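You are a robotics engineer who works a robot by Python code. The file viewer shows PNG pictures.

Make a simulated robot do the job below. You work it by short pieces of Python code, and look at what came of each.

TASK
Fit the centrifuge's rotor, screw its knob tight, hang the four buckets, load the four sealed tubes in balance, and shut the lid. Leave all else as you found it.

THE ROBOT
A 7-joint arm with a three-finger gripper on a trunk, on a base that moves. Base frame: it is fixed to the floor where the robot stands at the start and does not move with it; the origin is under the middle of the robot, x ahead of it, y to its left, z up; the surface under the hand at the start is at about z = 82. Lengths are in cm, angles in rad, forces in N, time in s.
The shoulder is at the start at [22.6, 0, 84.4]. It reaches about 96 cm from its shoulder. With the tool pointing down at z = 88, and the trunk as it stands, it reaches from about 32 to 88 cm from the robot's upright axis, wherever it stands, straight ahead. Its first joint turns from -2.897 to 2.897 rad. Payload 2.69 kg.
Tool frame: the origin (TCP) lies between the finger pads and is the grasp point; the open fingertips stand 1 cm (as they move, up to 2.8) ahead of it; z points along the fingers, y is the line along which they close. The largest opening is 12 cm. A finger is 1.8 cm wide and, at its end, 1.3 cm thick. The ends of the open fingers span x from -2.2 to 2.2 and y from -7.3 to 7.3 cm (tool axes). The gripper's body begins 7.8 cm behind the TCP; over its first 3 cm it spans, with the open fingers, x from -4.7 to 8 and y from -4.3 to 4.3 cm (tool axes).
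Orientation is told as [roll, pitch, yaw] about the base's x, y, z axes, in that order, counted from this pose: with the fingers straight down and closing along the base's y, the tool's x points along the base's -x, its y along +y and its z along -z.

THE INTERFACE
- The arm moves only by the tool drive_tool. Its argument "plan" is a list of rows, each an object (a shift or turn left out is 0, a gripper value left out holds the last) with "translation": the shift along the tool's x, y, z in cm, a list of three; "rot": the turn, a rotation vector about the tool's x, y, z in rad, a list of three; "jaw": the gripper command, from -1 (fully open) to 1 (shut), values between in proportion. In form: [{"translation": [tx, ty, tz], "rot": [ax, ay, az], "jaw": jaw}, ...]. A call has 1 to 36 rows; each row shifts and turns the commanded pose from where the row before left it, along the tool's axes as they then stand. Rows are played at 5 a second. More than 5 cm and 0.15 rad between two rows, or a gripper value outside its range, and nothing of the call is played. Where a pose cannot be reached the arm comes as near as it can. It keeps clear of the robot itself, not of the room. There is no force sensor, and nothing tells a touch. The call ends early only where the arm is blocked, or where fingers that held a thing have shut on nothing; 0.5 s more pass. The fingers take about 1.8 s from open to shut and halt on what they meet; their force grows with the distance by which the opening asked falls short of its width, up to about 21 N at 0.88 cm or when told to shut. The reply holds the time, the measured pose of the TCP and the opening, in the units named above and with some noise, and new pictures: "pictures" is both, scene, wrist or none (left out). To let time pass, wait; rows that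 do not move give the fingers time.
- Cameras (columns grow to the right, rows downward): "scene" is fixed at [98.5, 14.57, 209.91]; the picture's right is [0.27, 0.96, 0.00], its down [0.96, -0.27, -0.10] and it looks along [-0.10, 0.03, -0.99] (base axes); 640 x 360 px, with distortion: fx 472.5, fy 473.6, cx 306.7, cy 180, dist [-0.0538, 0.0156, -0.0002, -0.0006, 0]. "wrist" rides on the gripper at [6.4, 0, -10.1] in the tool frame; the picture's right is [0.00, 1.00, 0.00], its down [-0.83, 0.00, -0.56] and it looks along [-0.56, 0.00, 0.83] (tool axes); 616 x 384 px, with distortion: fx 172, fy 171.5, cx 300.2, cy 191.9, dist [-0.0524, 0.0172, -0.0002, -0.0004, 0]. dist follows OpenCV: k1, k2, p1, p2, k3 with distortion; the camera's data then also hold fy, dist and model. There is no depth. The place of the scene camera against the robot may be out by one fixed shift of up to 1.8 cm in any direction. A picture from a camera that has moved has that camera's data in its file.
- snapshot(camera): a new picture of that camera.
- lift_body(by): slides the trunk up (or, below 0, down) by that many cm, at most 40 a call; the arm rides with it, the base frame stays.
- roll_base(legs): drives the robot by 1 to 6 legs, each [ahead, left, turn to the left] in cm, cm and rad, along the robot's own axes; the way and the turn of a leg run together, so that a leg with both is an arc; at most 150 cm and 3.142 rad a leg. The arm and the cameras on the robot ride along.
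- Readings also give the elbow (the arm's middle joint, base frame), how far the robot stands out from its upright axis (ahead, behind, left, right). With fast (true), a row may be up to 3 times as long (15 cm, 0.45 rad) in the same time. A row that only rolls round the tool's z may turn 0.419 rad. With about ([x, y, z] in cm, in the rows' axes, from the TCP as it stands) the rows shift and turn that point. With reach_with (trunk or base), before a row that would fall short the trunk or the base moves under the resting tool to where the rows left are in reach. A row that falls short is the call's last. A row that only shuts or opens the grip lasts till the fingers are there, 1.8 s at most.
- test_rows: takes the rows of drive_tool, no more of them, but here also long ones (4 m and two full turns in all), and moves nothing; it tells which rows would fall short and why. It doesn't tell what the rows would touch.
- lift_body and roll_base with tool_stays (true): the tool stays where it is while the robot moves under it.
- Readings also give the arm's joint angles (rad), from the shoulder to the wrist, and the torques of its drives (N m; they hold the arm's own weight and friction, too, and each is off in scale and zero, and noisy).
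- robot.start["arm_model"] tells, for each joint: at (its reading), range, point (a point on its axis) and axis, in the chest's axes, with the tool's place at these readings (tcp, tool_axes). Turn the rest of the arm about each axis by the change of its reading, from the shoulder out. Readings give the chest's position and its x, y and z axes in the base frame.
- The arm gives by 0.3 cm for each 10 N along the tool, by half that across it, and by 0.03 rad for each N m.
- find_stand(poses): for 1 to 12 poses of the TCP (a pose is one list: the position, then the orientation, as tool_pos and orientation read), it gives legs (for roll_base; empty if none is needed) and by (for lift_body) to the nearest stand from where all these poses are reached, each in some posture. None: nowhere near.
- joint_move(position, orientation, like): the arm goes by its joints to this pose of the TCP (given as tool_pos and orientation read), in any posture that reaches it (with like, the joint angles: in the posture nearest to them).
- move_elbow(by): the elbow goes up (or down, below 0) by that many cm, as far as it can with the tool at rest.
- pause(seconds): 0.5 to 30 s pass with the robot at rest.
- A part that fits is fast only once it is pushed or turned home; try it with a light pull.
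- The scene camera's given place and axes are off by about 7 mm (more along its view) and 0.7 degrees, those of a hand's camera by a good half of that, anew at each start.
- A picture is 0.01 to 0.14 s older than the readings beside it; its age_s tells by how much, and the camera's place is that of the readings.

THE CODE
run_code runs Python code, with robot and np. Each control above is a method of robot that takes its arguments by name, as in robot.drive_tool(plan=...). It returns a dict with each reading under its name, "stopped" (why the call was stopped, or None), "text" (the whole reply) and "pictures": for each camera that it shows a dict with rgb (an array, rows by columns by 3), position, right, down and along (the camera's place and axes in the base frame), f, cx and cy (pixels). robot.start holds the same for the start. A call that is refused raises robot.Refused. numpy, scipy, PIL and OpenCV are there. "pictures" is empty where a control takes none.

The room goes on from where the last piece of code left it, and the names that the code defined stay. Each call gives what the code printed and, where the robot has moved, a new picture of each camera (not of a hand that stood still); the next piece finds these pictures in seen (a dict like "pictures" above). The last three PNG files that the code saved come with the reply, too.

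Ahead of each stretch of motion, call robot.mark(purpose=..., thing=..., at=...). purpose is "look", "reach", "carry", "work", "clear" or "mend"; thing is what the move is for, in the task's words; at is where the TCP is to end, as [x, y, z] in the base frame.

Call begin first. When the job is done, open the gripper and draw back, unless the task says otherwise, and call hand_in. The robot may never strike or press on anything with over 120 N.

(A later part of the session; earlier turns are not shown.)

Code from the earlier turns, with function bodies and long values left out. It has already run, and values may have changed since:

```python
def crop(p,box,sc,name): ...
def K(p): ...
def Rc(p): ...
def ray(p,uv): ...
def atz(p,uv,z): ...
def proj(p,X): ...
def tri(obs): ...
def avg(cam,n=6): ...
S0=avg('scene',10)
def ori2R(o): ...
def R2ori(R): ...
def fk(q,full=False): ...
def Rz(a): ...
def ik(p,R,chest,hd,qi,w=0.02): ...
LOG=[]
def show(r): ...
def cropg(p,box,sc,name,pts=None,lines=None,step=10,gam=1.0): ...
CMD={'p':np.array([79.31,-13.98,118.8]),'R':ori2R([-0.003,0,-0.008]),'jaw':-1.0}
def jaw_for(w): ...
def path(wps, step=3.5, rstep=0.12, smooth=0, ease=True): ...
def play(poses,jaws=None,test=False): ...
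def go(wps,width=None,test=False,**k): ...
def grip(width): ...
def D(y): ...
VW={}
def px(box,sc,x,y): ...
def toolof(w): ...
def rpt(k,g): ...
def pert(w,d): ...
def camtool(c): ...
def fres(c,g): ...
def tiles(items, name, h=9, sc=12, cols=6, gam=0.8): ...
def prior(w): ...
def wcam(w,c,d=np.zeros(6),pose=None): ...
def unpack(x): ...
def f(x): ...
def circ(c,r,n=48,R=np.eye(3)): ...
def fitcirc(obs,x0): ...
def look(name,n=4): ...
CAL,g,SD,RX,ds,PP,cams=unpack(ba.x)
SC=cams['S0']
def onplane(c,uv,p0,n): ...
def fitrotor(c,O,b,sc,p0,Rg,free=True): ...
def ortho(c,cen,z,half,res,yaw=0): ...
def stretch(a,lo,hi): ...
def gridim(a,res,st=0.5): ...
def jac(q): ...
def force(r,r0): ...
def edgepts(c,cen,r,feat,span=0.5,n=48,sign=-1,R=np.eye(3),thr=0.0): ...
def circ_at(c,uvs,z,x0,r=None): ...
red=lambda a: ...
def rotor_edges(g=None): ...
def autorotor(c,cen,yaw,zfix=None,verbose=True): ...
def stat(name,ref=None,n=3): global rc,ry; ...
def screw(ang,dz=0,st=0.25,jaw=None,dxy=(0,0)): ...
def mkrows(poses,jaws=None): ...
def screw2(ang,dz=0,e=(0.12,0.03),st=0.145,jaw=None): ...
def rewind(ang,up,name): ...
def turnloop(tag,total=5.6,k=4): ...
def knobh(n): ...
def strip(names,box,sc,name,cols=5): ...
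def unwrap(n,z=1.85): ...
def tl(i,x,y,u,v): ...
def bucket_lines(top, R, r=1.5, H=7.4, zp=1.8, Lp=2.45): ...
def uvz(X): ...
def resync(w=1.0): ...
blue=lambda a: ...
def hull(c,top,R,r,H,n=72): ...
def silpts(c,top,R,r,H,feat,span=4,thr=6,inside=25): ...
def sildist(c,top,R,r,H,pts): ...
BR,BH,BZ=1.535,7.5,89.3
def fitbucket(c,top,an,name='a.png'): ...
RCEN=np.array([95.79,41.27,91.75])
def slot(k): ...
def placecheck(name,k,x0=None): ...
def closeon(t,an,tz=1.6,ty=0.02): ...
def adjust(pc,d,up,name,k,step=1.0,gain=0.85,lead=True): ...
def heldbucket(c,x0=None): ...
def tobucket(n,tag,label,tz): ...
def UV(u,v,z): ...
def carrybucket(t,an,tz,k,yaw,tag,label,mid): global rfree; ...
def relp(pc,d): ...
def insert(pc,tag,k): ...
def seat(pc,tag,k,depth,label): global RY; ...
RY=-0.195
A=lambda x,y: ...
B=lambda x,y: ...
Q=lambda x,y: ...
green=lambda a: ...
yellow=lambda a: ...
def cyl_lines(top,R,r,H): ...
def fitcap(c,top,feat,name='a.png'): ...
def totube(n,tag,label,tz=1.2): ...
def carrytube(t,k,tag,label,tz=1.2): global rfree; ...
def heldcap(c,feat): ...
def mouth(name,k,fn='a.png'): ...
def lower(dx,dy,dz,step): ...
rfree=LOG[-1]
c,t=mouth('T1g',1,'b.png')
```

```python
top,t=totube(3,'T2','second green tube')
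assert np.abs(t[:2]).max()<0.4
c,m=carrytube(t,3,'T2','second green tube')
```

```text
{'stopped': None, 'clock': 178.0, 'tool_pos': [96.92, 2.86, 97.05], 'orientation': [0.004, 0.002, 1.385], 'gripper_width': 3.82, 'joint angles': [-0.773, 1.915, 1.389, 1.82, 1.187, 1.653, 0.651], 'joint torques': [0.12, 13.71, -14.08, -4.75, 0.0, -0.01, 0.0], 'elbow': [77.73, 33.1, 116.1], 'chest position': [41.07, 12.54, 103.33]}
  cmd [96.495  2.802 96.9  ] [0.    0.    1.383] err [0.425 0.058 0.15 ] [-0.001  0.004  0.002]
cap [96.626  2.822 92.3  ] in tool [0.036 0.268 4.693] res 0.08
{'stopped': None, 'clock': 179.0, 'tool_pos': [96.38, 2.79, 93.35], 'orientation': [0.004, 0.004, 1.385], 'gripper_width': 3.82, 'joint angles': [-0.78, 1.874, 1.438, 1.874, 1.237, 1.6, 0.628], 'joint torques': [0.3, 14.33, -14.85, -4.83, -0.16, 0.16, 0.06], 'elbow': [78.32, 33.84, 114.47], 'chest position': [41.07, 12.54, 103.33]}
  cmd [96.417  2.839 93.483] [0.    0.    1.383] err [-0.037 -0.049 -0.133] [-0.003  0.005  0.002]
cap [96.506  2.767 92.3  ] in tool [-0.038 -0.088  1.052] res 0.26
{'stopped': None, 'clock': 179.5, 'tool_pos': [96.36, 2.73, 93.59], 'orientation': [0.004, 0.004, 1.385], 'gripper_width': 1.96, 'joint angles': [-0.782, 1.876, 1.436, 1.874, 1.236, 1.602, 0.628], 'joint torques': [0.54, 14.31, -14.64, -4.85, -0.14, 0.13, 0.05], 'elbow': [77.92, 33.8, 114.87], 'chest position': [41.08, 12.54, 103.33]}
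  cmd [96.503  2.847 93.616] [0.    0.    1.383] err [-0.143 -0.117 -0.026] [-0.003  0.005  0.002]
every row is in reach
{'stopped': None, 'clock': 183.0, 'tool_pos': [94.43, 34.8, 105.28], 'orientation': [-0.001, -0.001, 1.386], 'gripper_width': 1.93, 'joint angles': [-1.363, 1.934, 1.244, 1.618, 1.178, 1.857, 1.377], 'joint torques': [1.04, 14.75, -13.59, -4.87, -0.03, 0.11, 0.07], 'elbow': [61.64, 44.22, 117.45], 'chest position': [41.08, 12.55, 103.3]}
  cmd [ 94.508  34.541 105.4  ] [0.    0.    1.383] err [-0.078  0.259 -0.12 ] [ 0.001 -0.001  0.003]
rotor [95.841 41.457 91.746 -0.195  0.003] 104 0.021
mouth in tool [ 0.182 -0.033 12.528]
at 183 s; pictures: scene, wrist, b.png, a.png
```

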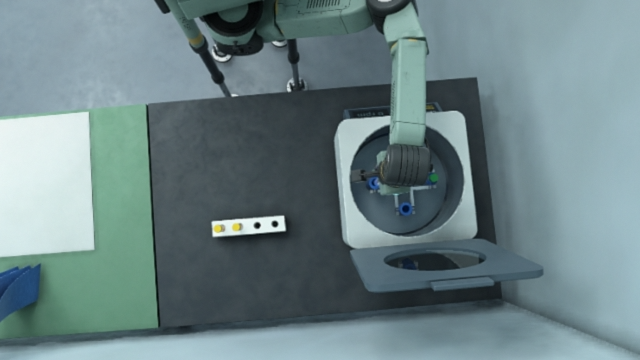

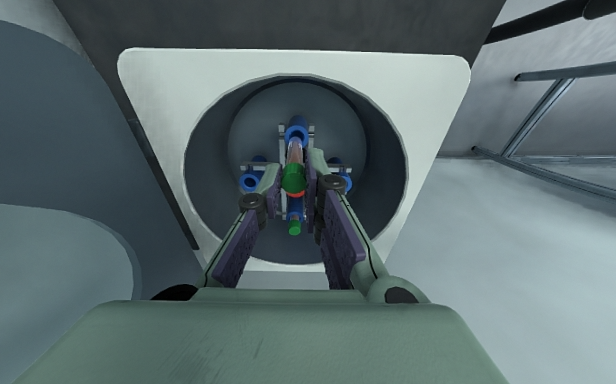

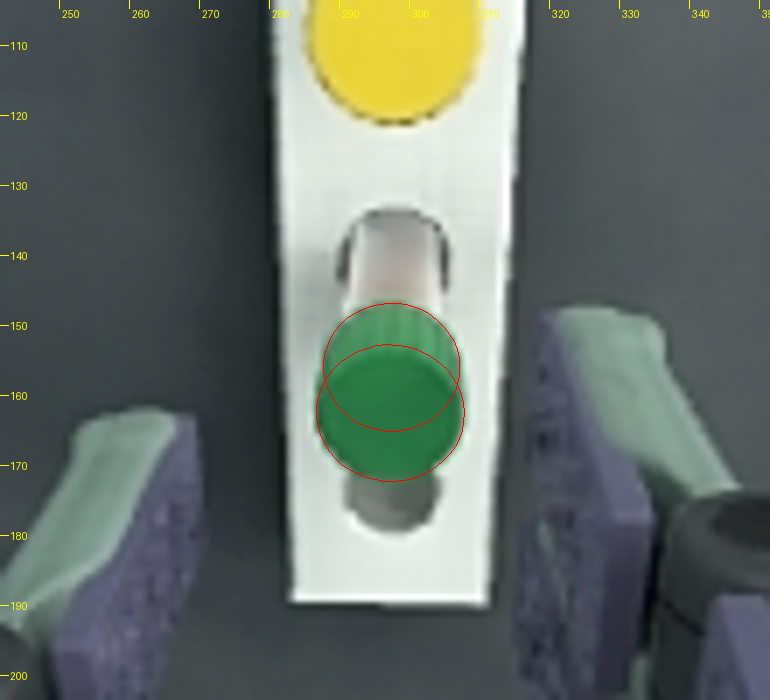

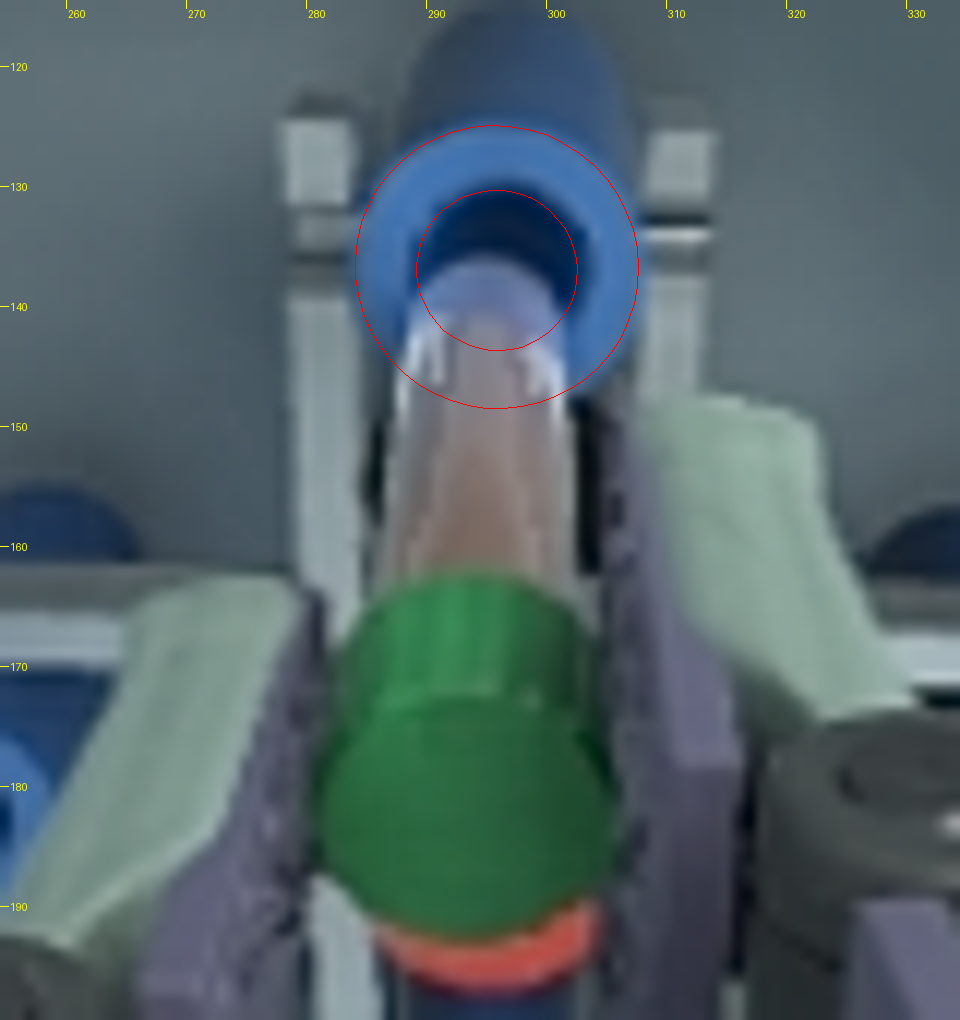

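```python
def puttube(dx,dy,k,tag,label,feat,zend=4.4):
    global rfree
    r=lower(dx,dy,2.6,0.6);c,t=mouth(tag+'d',k,'c.png');F=force(LOG[-1],rfree);h=heldcap(c,feat);print(h)
    assert F[2]<3 and h[2]>0.9 and np.abs(t[:2]).max()<0.4
    r=lower((t[0]-0.08)*.6,(t[1]-0.03)*.6,t[2]-zend,0.95);c,t=mouth(tag+'e',k);print(heldcap(c,feat))
    robot.mark(purpose='clear',thing=label,at=[float(CMD['p'][0]),float(CMD['p'][1]),103])
    r=grip(3.8);c,t=mouth(tag+'g',k,'b.png');print(heldcap(c,feat))
puttube(0.16,0.11,3,'T2','second green tube',green,4.45)
```

```text
{'stopped': None, 'clock': 184.2, 'tool_pos': [94.34, 34.47, 102.55], 'orientation': [0.0, 0.001, 1.386], 'gripper_width': 1.93, 'joint angles': [-1.377, 1.897, 1.269, 1.67, 1.204, 1.822, 1.358], 'joint torques': [0.25, 14.87, -14.2, -4.41, -0.05, -0.04, 0.04], 'elbow': [60.97, 44.93, 116.01], 'chest position': [41.08, 12.55, 103.3]}
  cmd [ 94.37   34.405 102.8  ] [0.    0.    1.383] err [-0.03   0.065 -0.25 ] [-0.001  0.     0.003]
rotor [95.896 41.328 91.616 -0.194 -0.001] 83 0.023
mouth in tool [-0.038 -0.143  9.952] force [ 0.98   0.303 -0.243]
[-0.153  0.017  1.396]
{'stopped': None, 'clock': 185.8, 'tool_pos': [94.44, 34.59, 97.19], 'orientation': [-0.001, -0.001, 1.386], 'gripper_width': 1.93, 'joint angles': [-1.395, 1.827, 1.333, 1.751, 1.272, 1.749, 1.335], 'joint torques': [0.91, 15.34, -14.4, -4.25, -0.03, 0.19, 0.02], 'elbow': [60.87, 45.74, 113.63], 'chest position': [41.08, 12.54, 103.3]}
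  cmd [94.485 34.455 97.298] [0.    0.    1.383] err [-0.045  0.135 -0.108] [ 0.001 -0.001  0.003]
rotor [95.872 41.399 91.751 -0.198 -0.011] 90 0.013
mouth in tool [ 0.037 -0.057  4.472] force [ 1.177  0.917 -1.389]
[-0.181  0.02   1.41 ]
{'stopped': None, 'clock': 186.6, 'tool_pos': [94.43, 34.59, 97.2], 'orientation': [-0.001, -0.001, 1.386], 'gripper_width': 3.84, 'joint angles': [-1.395, 1.827, 1.335, 1.751, 1.272, 1.749, 1.335], 'joint torques': [0.59, 14.81, -14.54, -3.78, -0.08, 0.08, 0.04], 'elbow': [61.13, 45.95, 113.35], 'chest position': [41.08, 12.54, 103.3]}
  cmd [94.485 34.455 97.298] [0.    0.    1.383] err [-0.055  0.135 -0.098] [ 0.001 -0.001  0.003]
rotor [95.877 41.41  91.731 -0.197 -0.008] 157 0.016
mouth in tool [ 0.025 -0.071  4.5  ] force [ 1.75   1.237 -0.447]
[ 0.021 -0.092  1.465]
at 187 s; pictures: scene, wrist, c.png, a.png, b.png
```

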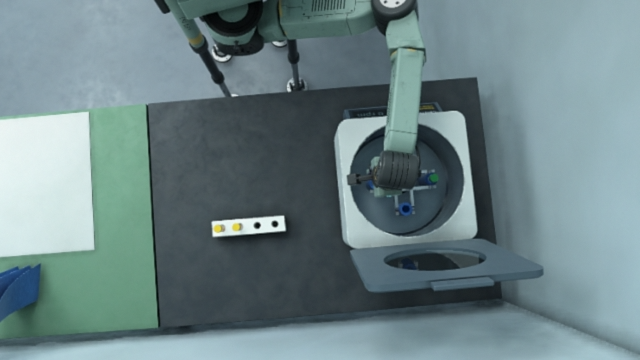

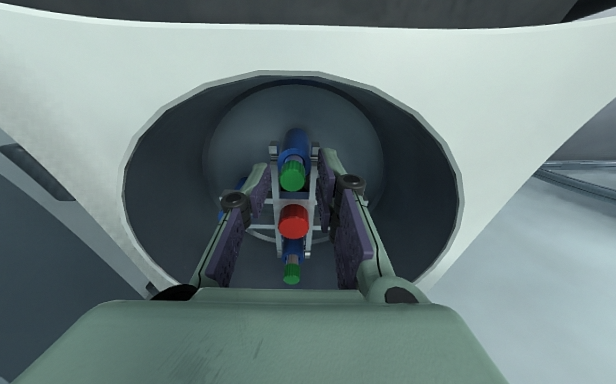

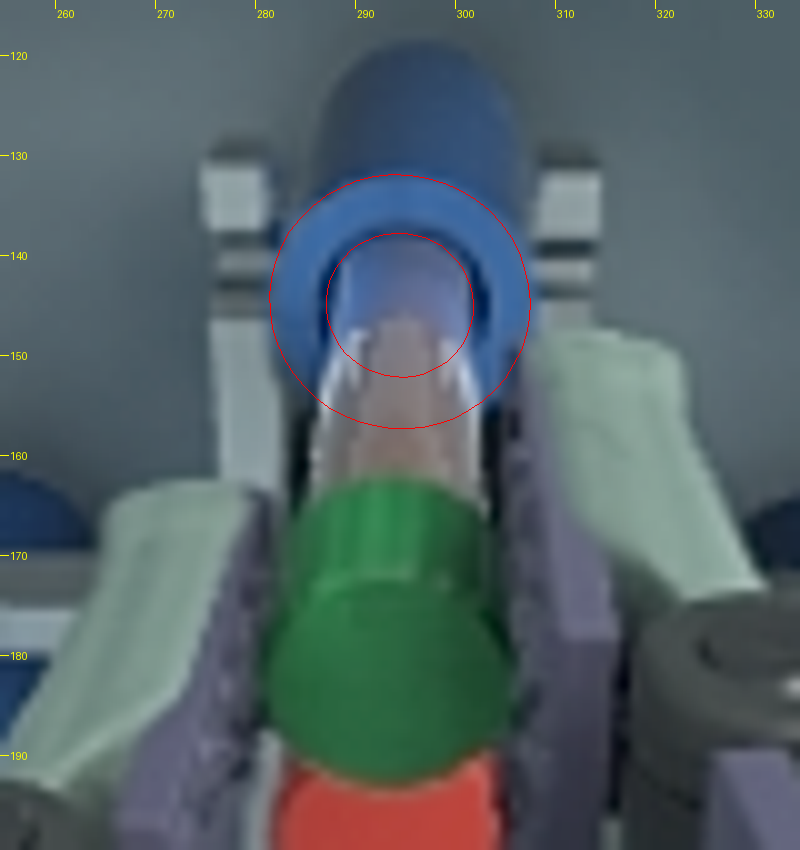

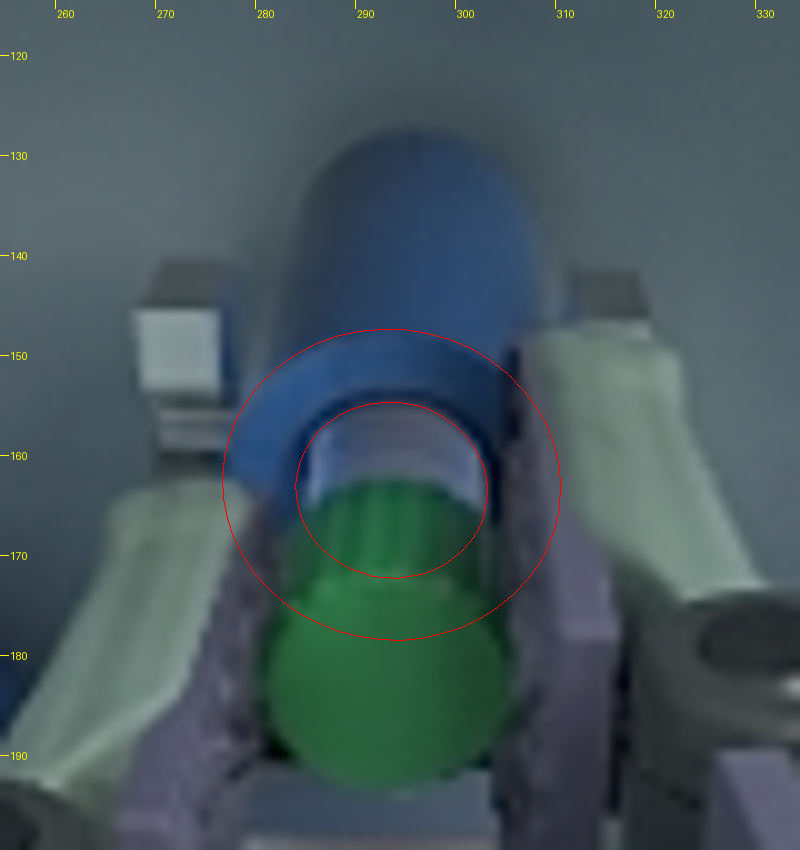

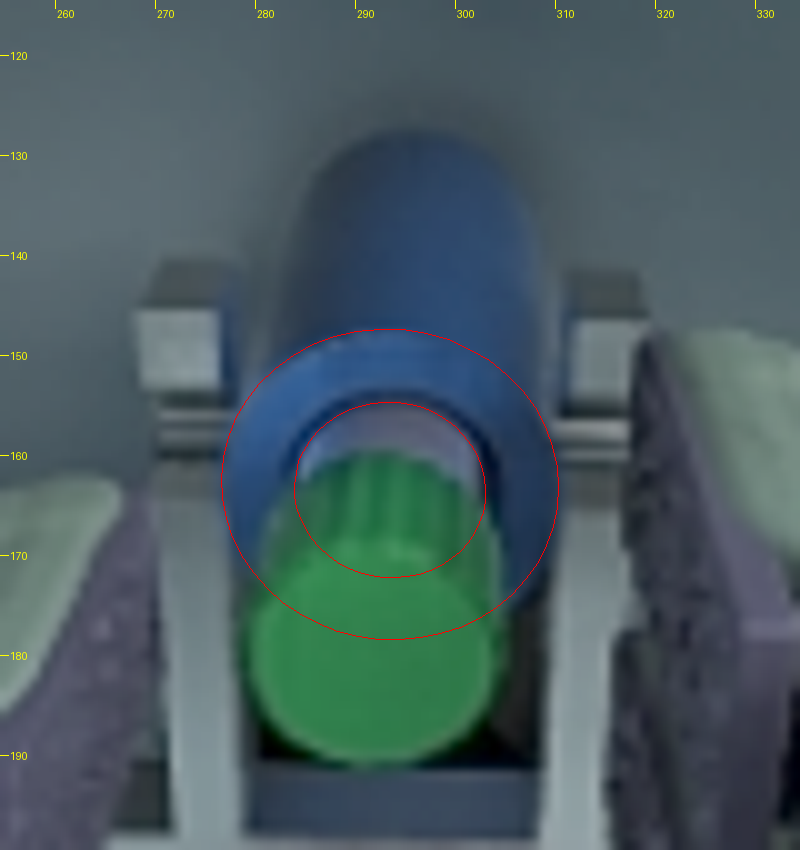

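```python
top,t=totube(2,'T3','first yellow tube')
assert np.abs(t[:2]).max()<0.4
c,m=carrytube(t,0,'T3','first yellow tube')
```

```text
{'stopped': None, 'clock': 189.8, 'tool_pos': [95.73, -1.62, 96.66], 'orientation': [0.0, -0.003, 1.386], 'gripper_width': 3.82, 'joint angles': [-0.67, 1.901, 1.384, 1.824, 1.204, 1.662, 0.546], 'joint torques': [0.01, 14.05, -14.64, -4.53, -0.03, -0.02, 0.02], 'elbow': [80.22, 30.63, 115.8], 'chest position': [41.07, 12.53, 103.3]}
  cmd [95.596 -1.751 96.9  ] [0.    0.    1.383] err [ 0.134  0.131 -0.24 ] [ 0.003 -0.001  0.003]
cap [95.68  -1.715 92.3  ] in tool [0.066 0.056 4.368] res 0.23
{'stopped': None, 'clock': 190.7, 'tool_pos': [95.41, -1.62, 93.52], 'orientation': [0.0, -0.001, 1.386], 'gripper_width': 3.82, 'joint angles': [-0.677, 1.866, 1.428, 1.868, 1.25, 1.618, 0.529], 'joint torques': [0.36, 14.09, -14.92, -4.38, -0.1, -0.04, 0.01], 'elbow': [80.2, 31.4, 114.28], 'chest position': [41.08, 12.54, 103.29]}
  cmd [95.598 -1.728 93.612] [0.    0.    1.383] err [-0.188  0.108 -0.092] [ 0.001 -0.     0.003]
cap [95.583 -1.746 92.3  ] in tool [ 0.047 -0.16   1.248] res 0.27
{'stopped': None, 'clock': 191.3, 'tool_pos': [95.7, -1.72, 93.63], 'orientation': [0.0, -0.001, 1.386], 'gripper_width': 1.96, 'joint angles': [-0.674, 1.866, 1.429, 1.861, 1.25, 1.618, 0.532], 'joint torques': [0.5, 13.96, -14.57, -3.88, -0.06, 0.04, 0.01], 'elbow': [80.28, 30.76, 113.83], 'chest position': [41.08, 12.54, 103.29]}
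  cmd [95.718 -1.781 93.569] [0.    0.    1.383] err [-0.018  0.061  0.061] [ 0.001 -0.     0.003]
every row is in reach
{'stopped': None, 'clock': 195.3, 'tool_pos': [102.42, 40.21, 105.35], 'orientation': [0.0, -0.001, 1.386], 'gripper_width': 1.96, 'joint angles': [-1.134, 1.897, 1.314, 1.187, 1.351, 1.92, 1.616], 'joint torques': [0.93, 19.02, -13.16, -2.91, -0.13, 0.18, 0.02], 'elbow': [68.42, 41.49, 115.86], 'chest position': [41.08, 12.54, 103.28]}
  cmd [102.741  40.088 105.4  ] [0.    0.    1.383] err [-0.321  0.122 -0.05 ] [ 0.001 -0.     0.003]
rotor [95.762 41.235 91.808 -0.197 -0.001] 206 0.015
mouth in tool [ 0.297 -0.284 12.537]
at 195 s; pictures: scene, wrist, b.png, a.png
```

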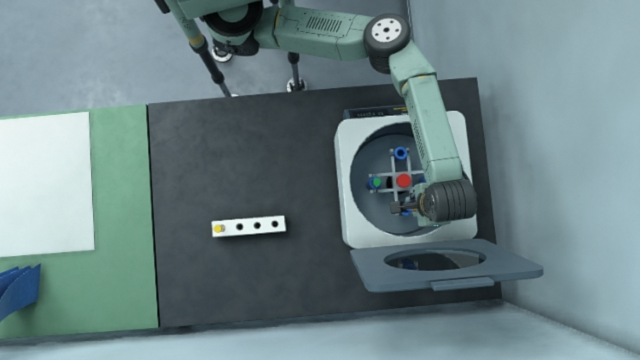

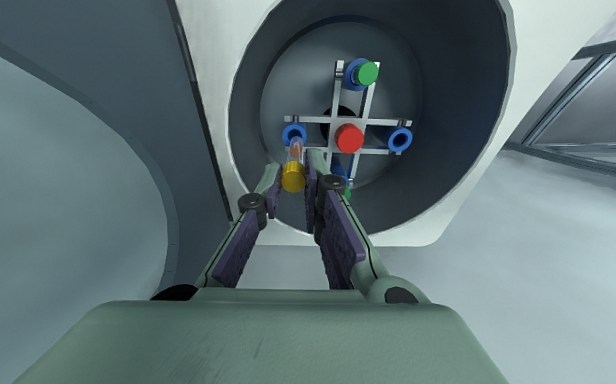

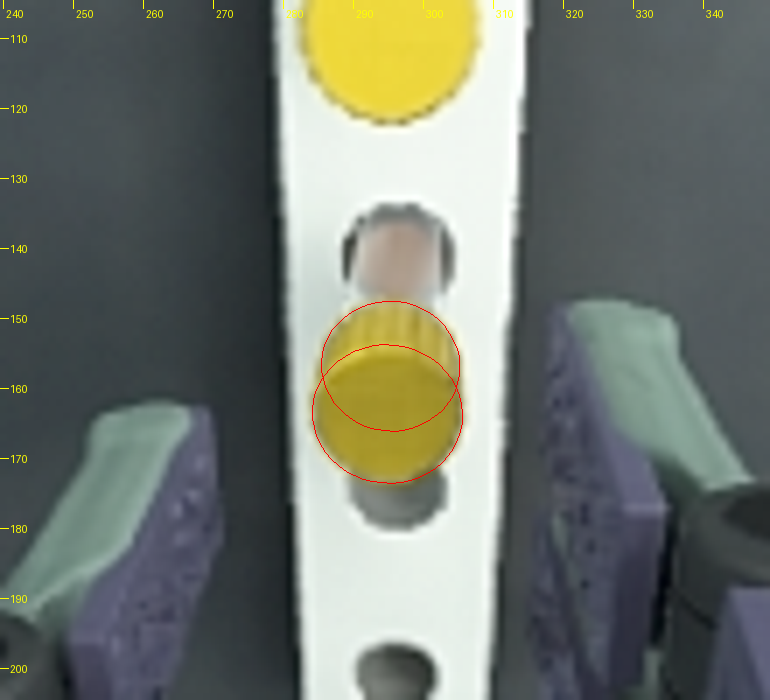

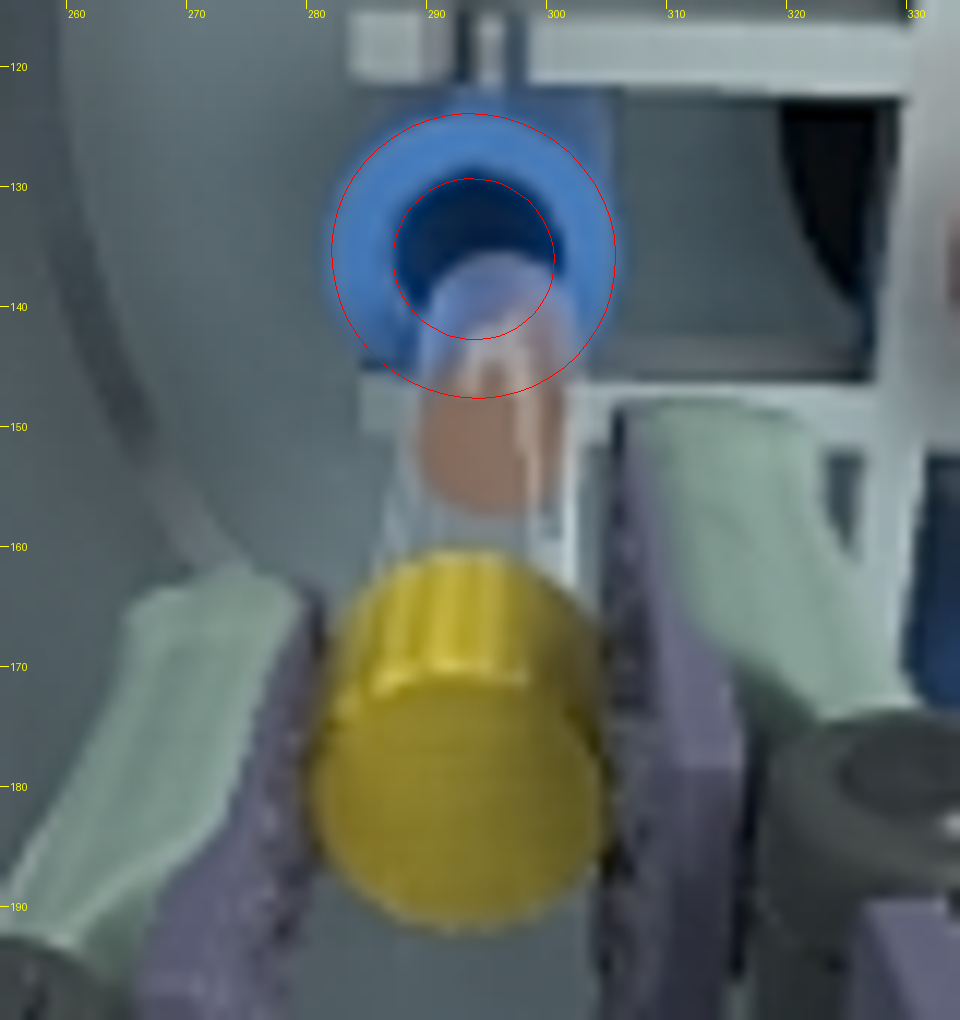

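```python
puttube(0.2,-0.26,0,'T3','first yellow tube',yellow,4.4)
```

```text
{'stopped': None, 'clock': 196.7, 'tool_pos': [102.74, 40.0, 102.7], 'orientation': [-0.001, -0.003, 1.386], 'gripper_width': 1.96, 'joint angles': [-1.147, 1.861, 1.332, 1.236, 1.367, 1.883, 1.59], 'joint torques': [0.52, 19.01, -13.42, -2.68, -0.12, 0.15, 0.04], 'elbow': [68.65, 42.1, 114.55], 'chest position': [41.08, 12.54, 103.28]}
  cmd [102.96   39.843 102.8  ] [0.    0.    1.383] err [-0.22   0.157 -0.1  ] [ 0.003 -0.002  0.003]
rotor [95.827 41.308 91.734 -0.197 -0.001] 186 0.016
mouth in tool [0.062 0.089 9.972] force [ 0.46  -0.034 -0.018]
[-0.081 -0.019  1.522]
{'stopped': None, 'clock': 198.2, 'tool_pos': [102.82, 40.06, 97.16], 'orientation': [0.0, -0.001, 1.386], 'gripper_width': 1.96, 'joint angles': [-1.185, 1.827, 1.431, 1.328, 1.354, 1.765, 1.567], 'joint torques': [0.29, 18.62, -14.3, -2.4, -0.07, -0.09, -0.01], 'elbow': [67.94, 43.37, 113.1], 'chest position': [41.08, 12.55, 103.33]}
  cmd [102.927  39.86   97.228] [0.    0.    1.383] err [-0.107  0.2   -0.068] [ 0.001 -0.     0.003]
rotor [95.802 41.358 91.776 -0.197 -0.002] 162 0.011
mouth in tool [0.065 0.148 4.39 ] force [ 0.246  0.152 -0.02 ]
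[-0.121 -0.022  1.579]
{'stopped': None, 'clock': 198.9, 'tool_pos': [102.82, 40.05, 97.16], 'orientation': [0.0, -0.003, 1.377], 'gripper_width': 3.82, 'joint angles': [-1.185, 1.826, 1.429, 1.328, 1.354, 1.765, 1.576], 'joint torques': [0.6, 18.31, -13.97, -2.9, -0.09, 0.11, 0.01], 'elbow': [67.94, 43.37, 113.1], 'chest position': [41.08, 12.54, 103.33]}
  cmd [102.927  39.86   97.228] [0.    0.    1.383] err [-0.107  0.19  -0.068] [ 0.003 -0.001 -0.006]
rotor [95.819 41.34  91.816 -0.197 -0.006] 157 0.007
mouth in tool [0.058 0.132 4.367] force [ 0.099 -0.278  0.192]
[-0.092  0.038  1.44 ]
at 199 s; pictures: scene, wrist, c.png, a.png, b.png
```

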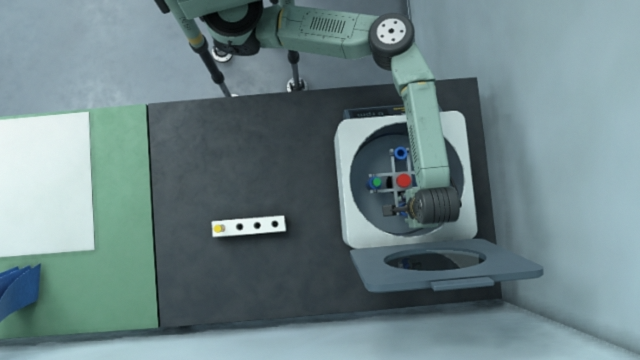

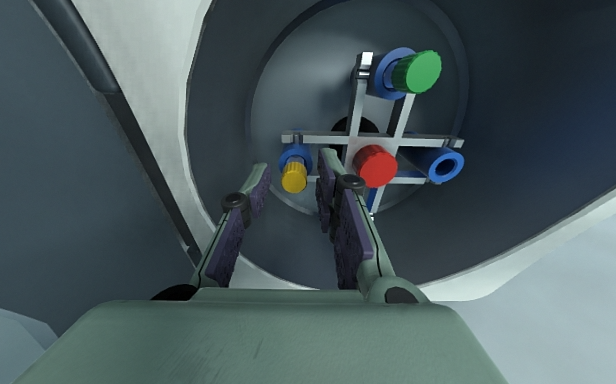

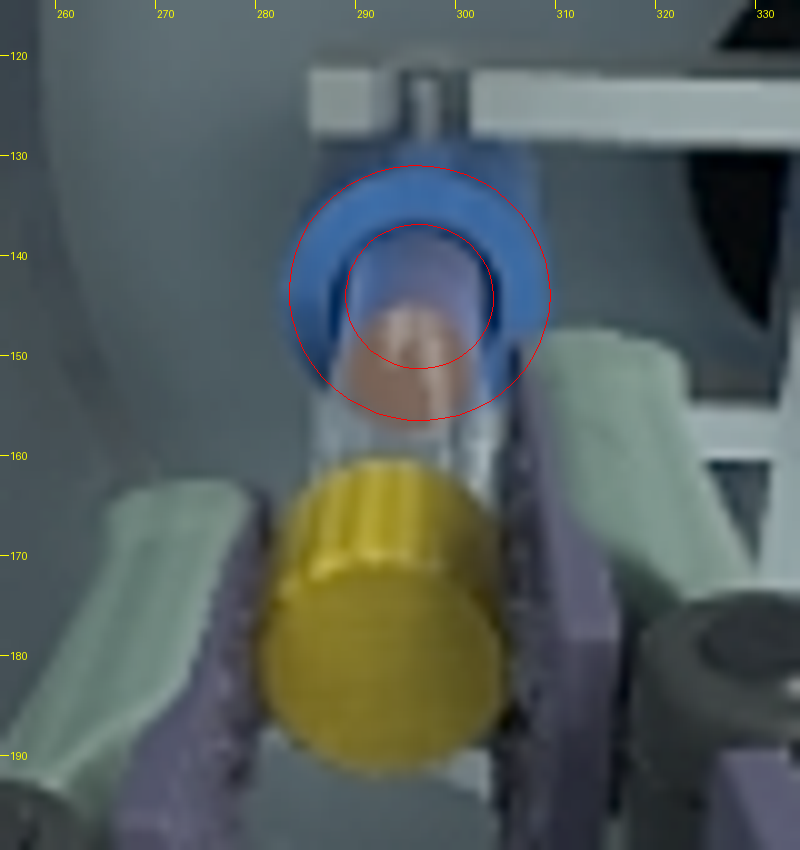

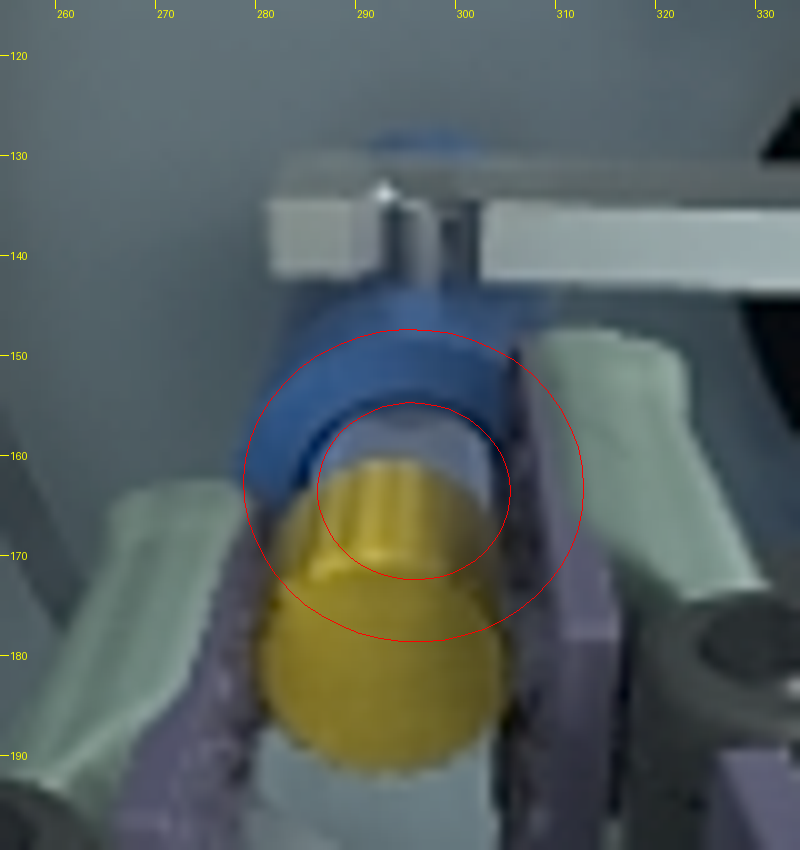

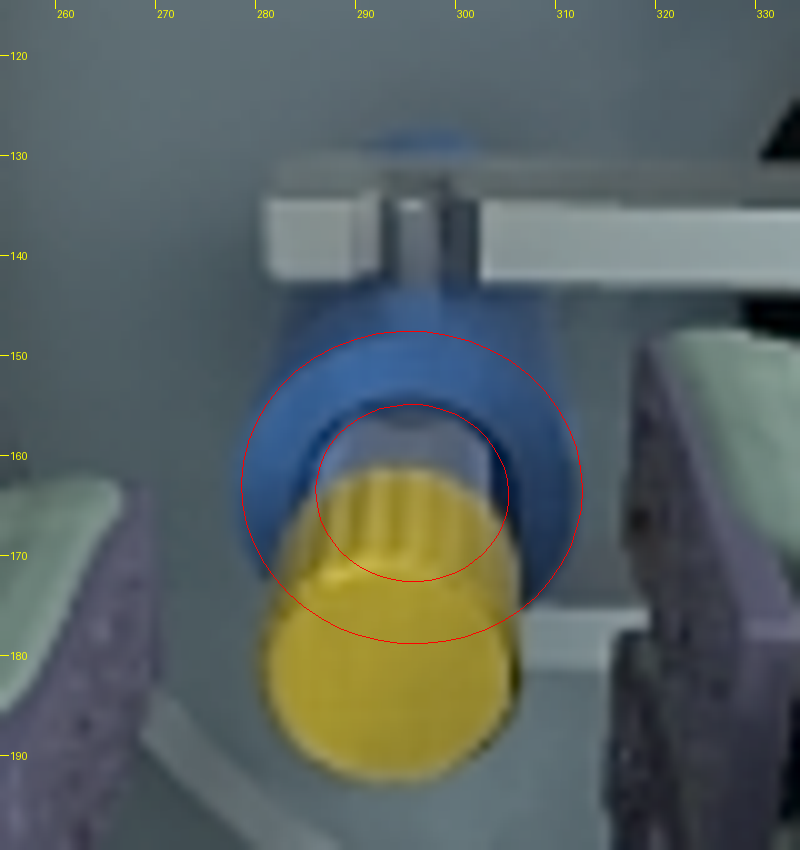

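```python
top,t=totube(1,'T4','second yellow tube')
assert np.abs(t[:2]).max()<0.4
c,m=carrytube(t,2,'T4','second yellow tube')
```

```text
{'stopped': None, 'clock': 202.9, 'tool_pos': [94.48, -5.91, 96.63], 'orientation': [-0.002, -0.001, 1.379], 'gripper_width': 3.82, 'joint angles': [-0.571, 1.902, 1.393, 1.812, 1.208, 1.656, 0.468], 'joint torques': [0.2, 14.06, -14.7, -4.35, -0.15, -0.03, 0.05], 'elbow': [81.48, 27.68, 115.73], 'chest position': [41.22, 12.63, 103.52]}
  cmd [94.834 -6.218 96.9  ] [0.    0.    1.383] err [-0.354  0.308 -0.27 ] [ 0.001 -0.002 -0.004]
cap [94.721 -6.253 92.3  ] in tool [ 0.273 -0.236  4.342] res 0.15
{'stopped': None, 'clock': 203.6, 'tool_pos': [94.71, -6.37, 93.6], 'orientation': [0.0, -0.001, 1.377], 'gripper_width': 3.82, 'joint angles': [-0.56, 1.868, 1.442, 1.834, 1.251, 1.614, 0.454], 'joint torques': [0.0, 13.81, -14.01, -3.85, -0.02, -0.01, 0.07], 'elbow': [82.26, 27.53, 114.62], 'chest position': [41.23, 12.63, 103.52]}
  cmd [94.846 -6.378 93.624] [0.    0.    1.383] err [-0.136  0.008 -0.024] [ 0.001 -0.    -0.006]
cap [94.782 -6.257 92.3  ] in tool [-0.133 -0.037  1.326] res 0.16
{'stopped': None, 'clock': 204.3, 'tool_pos': [94.79, -6.27, 93.56], 'orientation': [0.0, -0.001, 1.379], 'gripper_width': 1.89, 'joint angles': [-0.559, 1.868, 1.443, 1.833, 1.253, 1.614, 0.456], 'joint torques': [0.42, 14.34, -14.68, -4.05, -0.06, 0.06, 0.03], 'elbow': [82.26, 27.53, 114.62], 'chest position': [41.23, 12.63, 103.51]}
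  cmd [94.911 -6.305 93.51 ] [0.    0.    1.383] err [-0.121  0.035  0.05 ] [ 0.001 -0.    -0.004]
every row is in reach
{'stopped': None, 'clock': 208.6, 'tool_pos': [89.14, 42.98, 105.46], 'orientation': [0.0, -0.003, 1.377], 'gripper_width': 1.89, 'joint angles': [-1.567, 1.937, 1.244, 1.616, 1.175, 1.859, 1.588], 'joint torques': [0.2, 14.6, -14.26, -4.35, -0.15, -0.01, 0.06], 'elbow': [54.81, 45.68, 117.4], 'chest position': [41.22, 12.63, 103.48]}
  cmd [ 88.961  42.775 105.4  ] [0.    0.    1.383] err [0.179 0.205 0.06 ] [ 0.003 -0.001 -0.006]
rotor [96.035 41.409 91.722 -0.198 -0.003] 206 0.012
mouth in tool [ 0.137 -0.042 12.746]
at 209 s; pictures: scene, wrist, b.png, a.png
```

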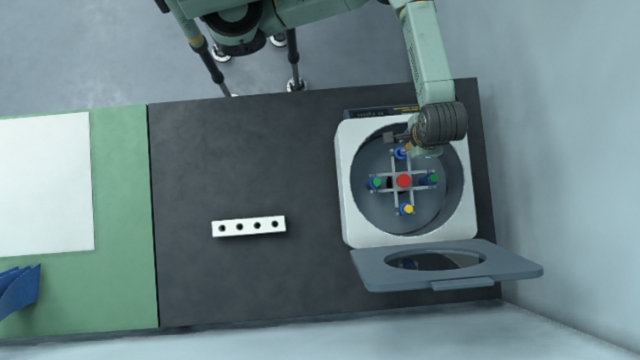

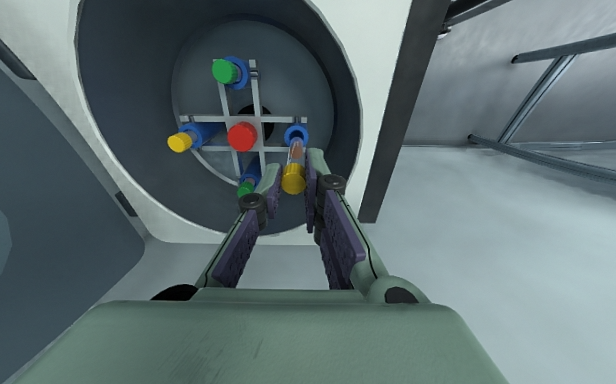

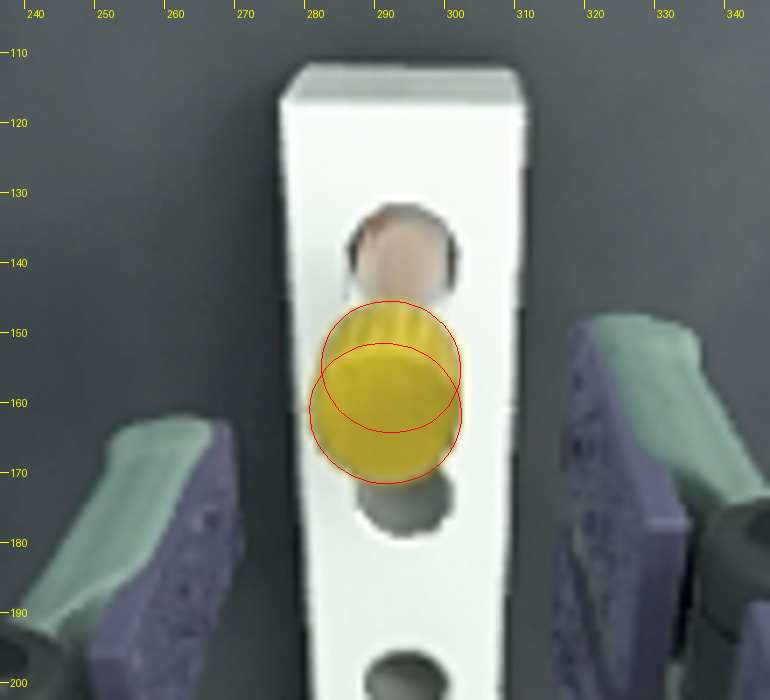

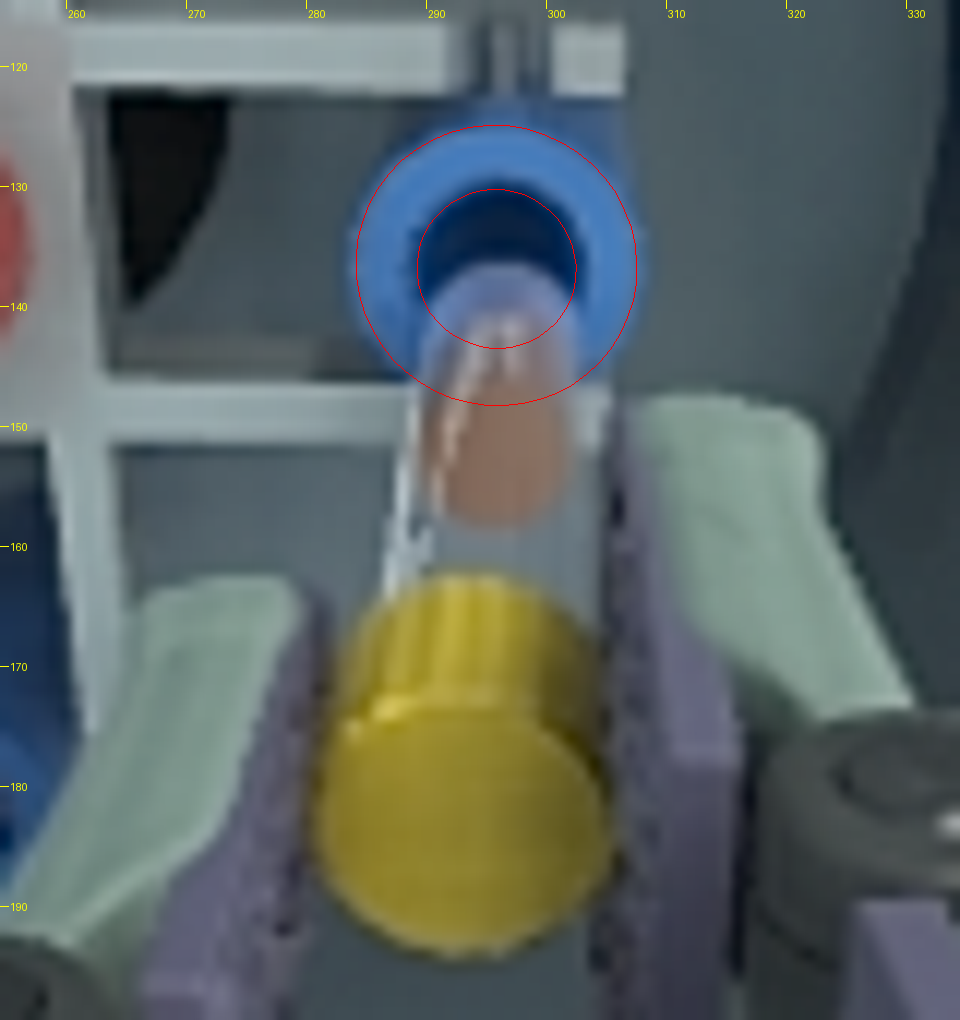

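```python
puttube(0.15,-0.06,2,'T4','second yellow tube',yellow,4.35)
```

```text
{'stopped': None, 'clock': 210.0, 'tool_pos': [88.93, 42.69, 102.85], 'orientation': [-0.002, -0.001, 1.379], 'gripper_width': 1.89, 'joint angles': [-1.583, 1.902, 1.265, 1.674, 1.197, 1.82, 1.564], 'joint torques': [0.4, 14.64, -14.07, -4.19, -0.1, 0.12, 0.02], 'elbow': [54.67, 46.22, 116.34], 'chest position': [41.23, 12.63, 103.48]}
  cmd [ 88.992  42.616 102.8  ] [0.    0.    1.383] err [-0.062  0.074  0.05 ] [ 0.001 -0.002 -0.004]
rotor [95.977 41.439 91.618 -0.195 -0.002] 206 0.012
mouth in tool [-0.192 -0.058 10.247] force [0.144 0.259 0.321]
[-0.212  0.003  1.424]
{'stopped': None, 'clock': 211.9, 'tool_pos': [89.17, 42.55, 97.19], 'orientation': [0.002, -0.003, 1.377], 'gripper_width': 1.89, 'joint angles': [-1.593, 1.827, 1.339, 1.754, 1.272, 1.745, 1.538], 'joint torques': [0.56, 14.11, -14.37, -3.44, -0.08, -0.33, 0.02], 'elbow': [54.04, 47.34, 113.21], 'chest position': [41.21, 12.63, 103.48]}
  cmd [89.074 42.767 96.903] [0.    0.    1.383] err [ 0.096 -0.217  0.287] [ 0.003  0.001 -0.006]
rotor [95.948 41.413 91.743 -0.198 -0.004] 163 0.012
mouth in tool [-0.183  0.14   4.459] force [-0.557  1.289  1.682]
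[-0.259 -0.012  1.506]
{'stopped': None, 'clock': 212.6, 'tool_pos': [89.26, 42.65, 96.99], 'orientation': [0.002, -0.003, 1.377], 'gripper_width': 3.79, 'joint angles': [-1.593, 1.827, 1.339, 1.756, 1.274, 1.744, 1.538], 'joint torques': [0.47, 14.61, -14.7, -3.7, -0.08, 0.1, 0.04], 'elbow': [53.76, 47.49, 113.17], 'chest position': [41.23, 12.63, 103.47]}
  cmd [89.074 42.767 96.903] [0.    0.    1.383] err [ 0.186 -0.117  0.087] [ 0.003  0.001 -0.006]
rotor [96.043 41.444 91.631 -0.197 -0.008] 168 0.009
mouth in tool [-0.179  0.14   4.341] force [ 0.52   0.984 -0.109]
[-0.175  0.053  1.247]
at 213 s; pictures: scene, wrist, c.png, a.png, b.png
```

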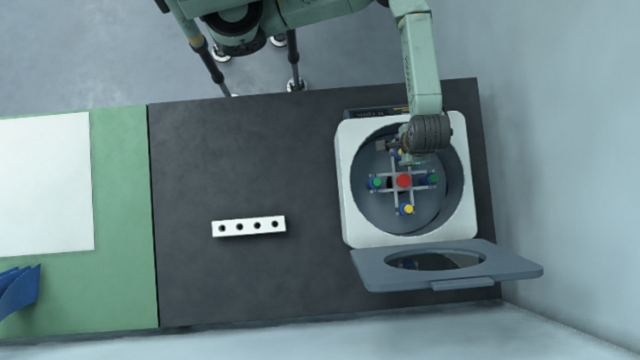

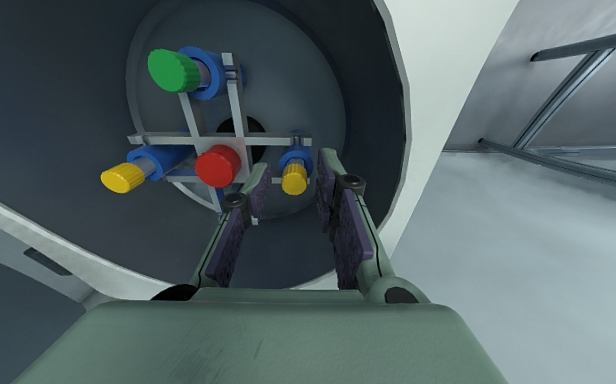

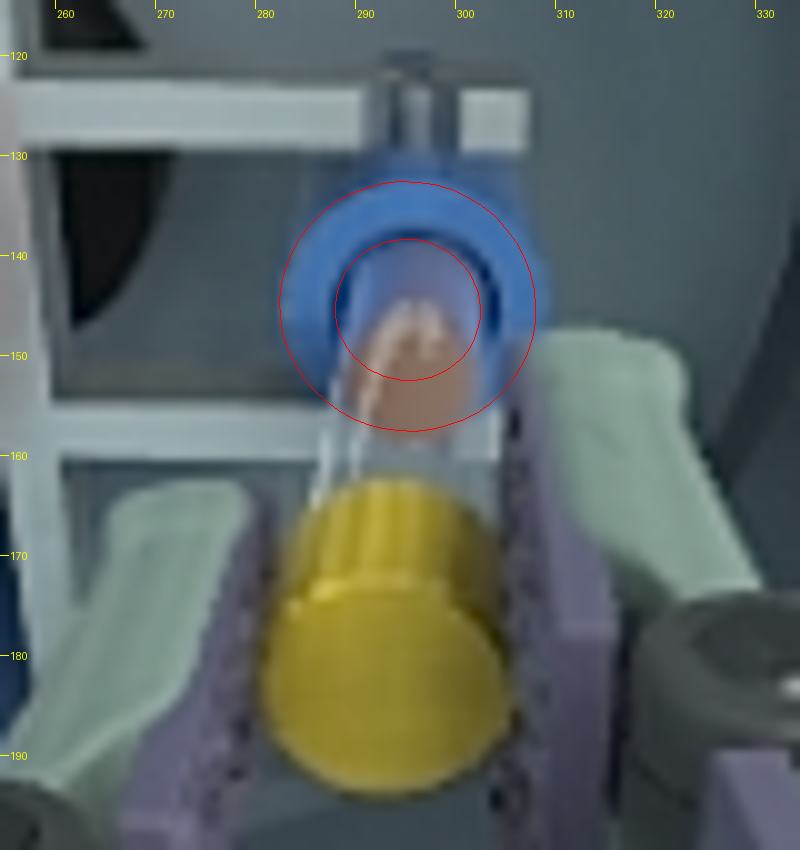

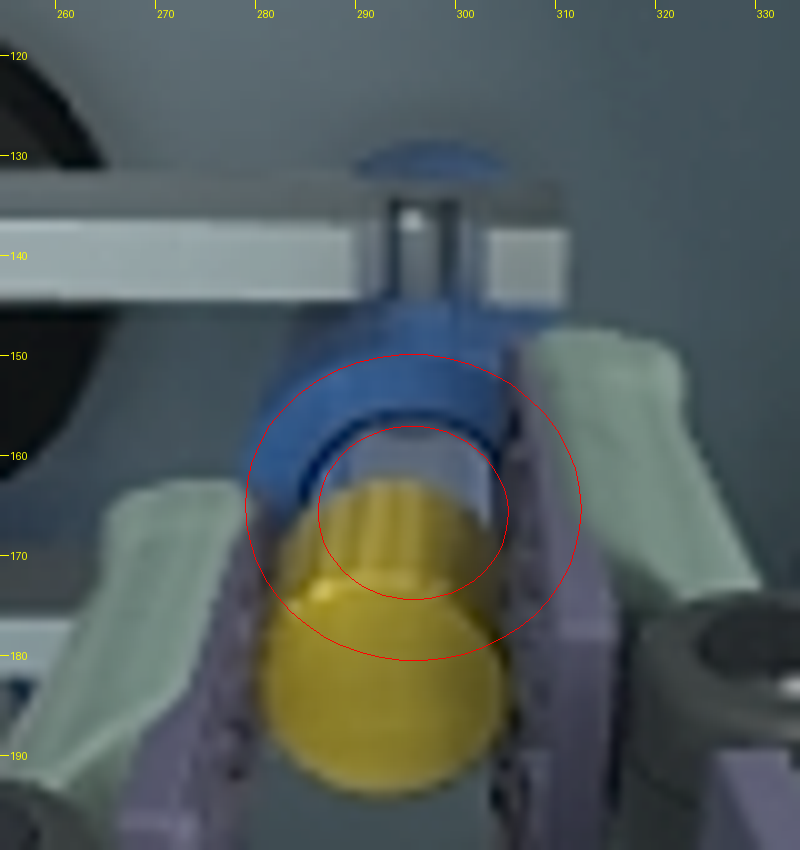

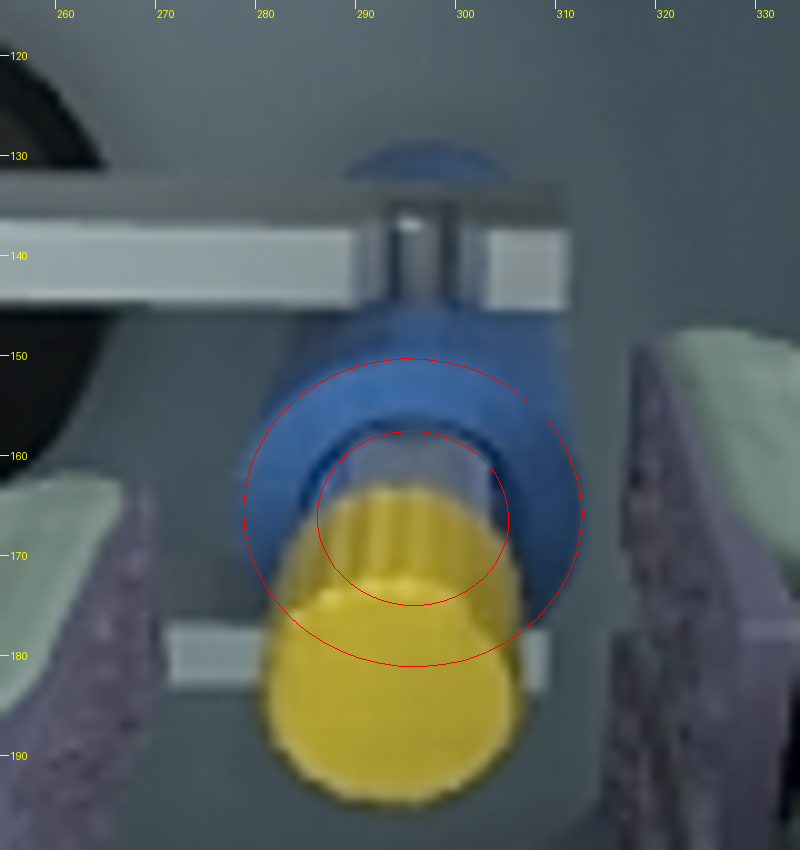

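```python
cT=wcam(VW['T2c'],CAL)
for uv in[(300,52),(118,65),(470,70),(150,145),(440,135),(215,269),(380,270)]: print('body',uvz(atz(cT,uv,97.5)))
for uv in[(336,135),(340,190),(343,235),(400,114),(466,120),(476,225)]: print('bodyS',uvz(atz(SC,uv,97.5)))
cropg(S0,(340,225,555,305),8,'a.png')
cropg(wcam(VW['T3g'],CAL),(0,0,260,384),3,'b.png',step=20,gam=.7)
cropg(wcam(VW['T4c'],CAL),(0,0,260,384),3,'c.png',step=20,gam=.7)
```

```text
body [85.96  43.259 97.5  ]
body [101.447  44.317  97.5  ]
body [71.285 44.07  97.5  ]
body [101.985  51.259  97.5  ]
body [71.303 49.605 97.5  ]
body [100.861  74.214  97.5  ]
body [70.825 73.843 97.5  ]
bodyS [74.472 42.586 97.5  ]
bodyS [87.734 42.373 97.5  ]
bodyS [98.386 42.147 97.5  ]
bodyS [70.584 58.533 97.5  ]
bodyS [73.307 74.509 97.5  ]
bodyS [98.738 74.064 97.5  ]
at 213 s; pictures: a.png, b.png, c.png
```

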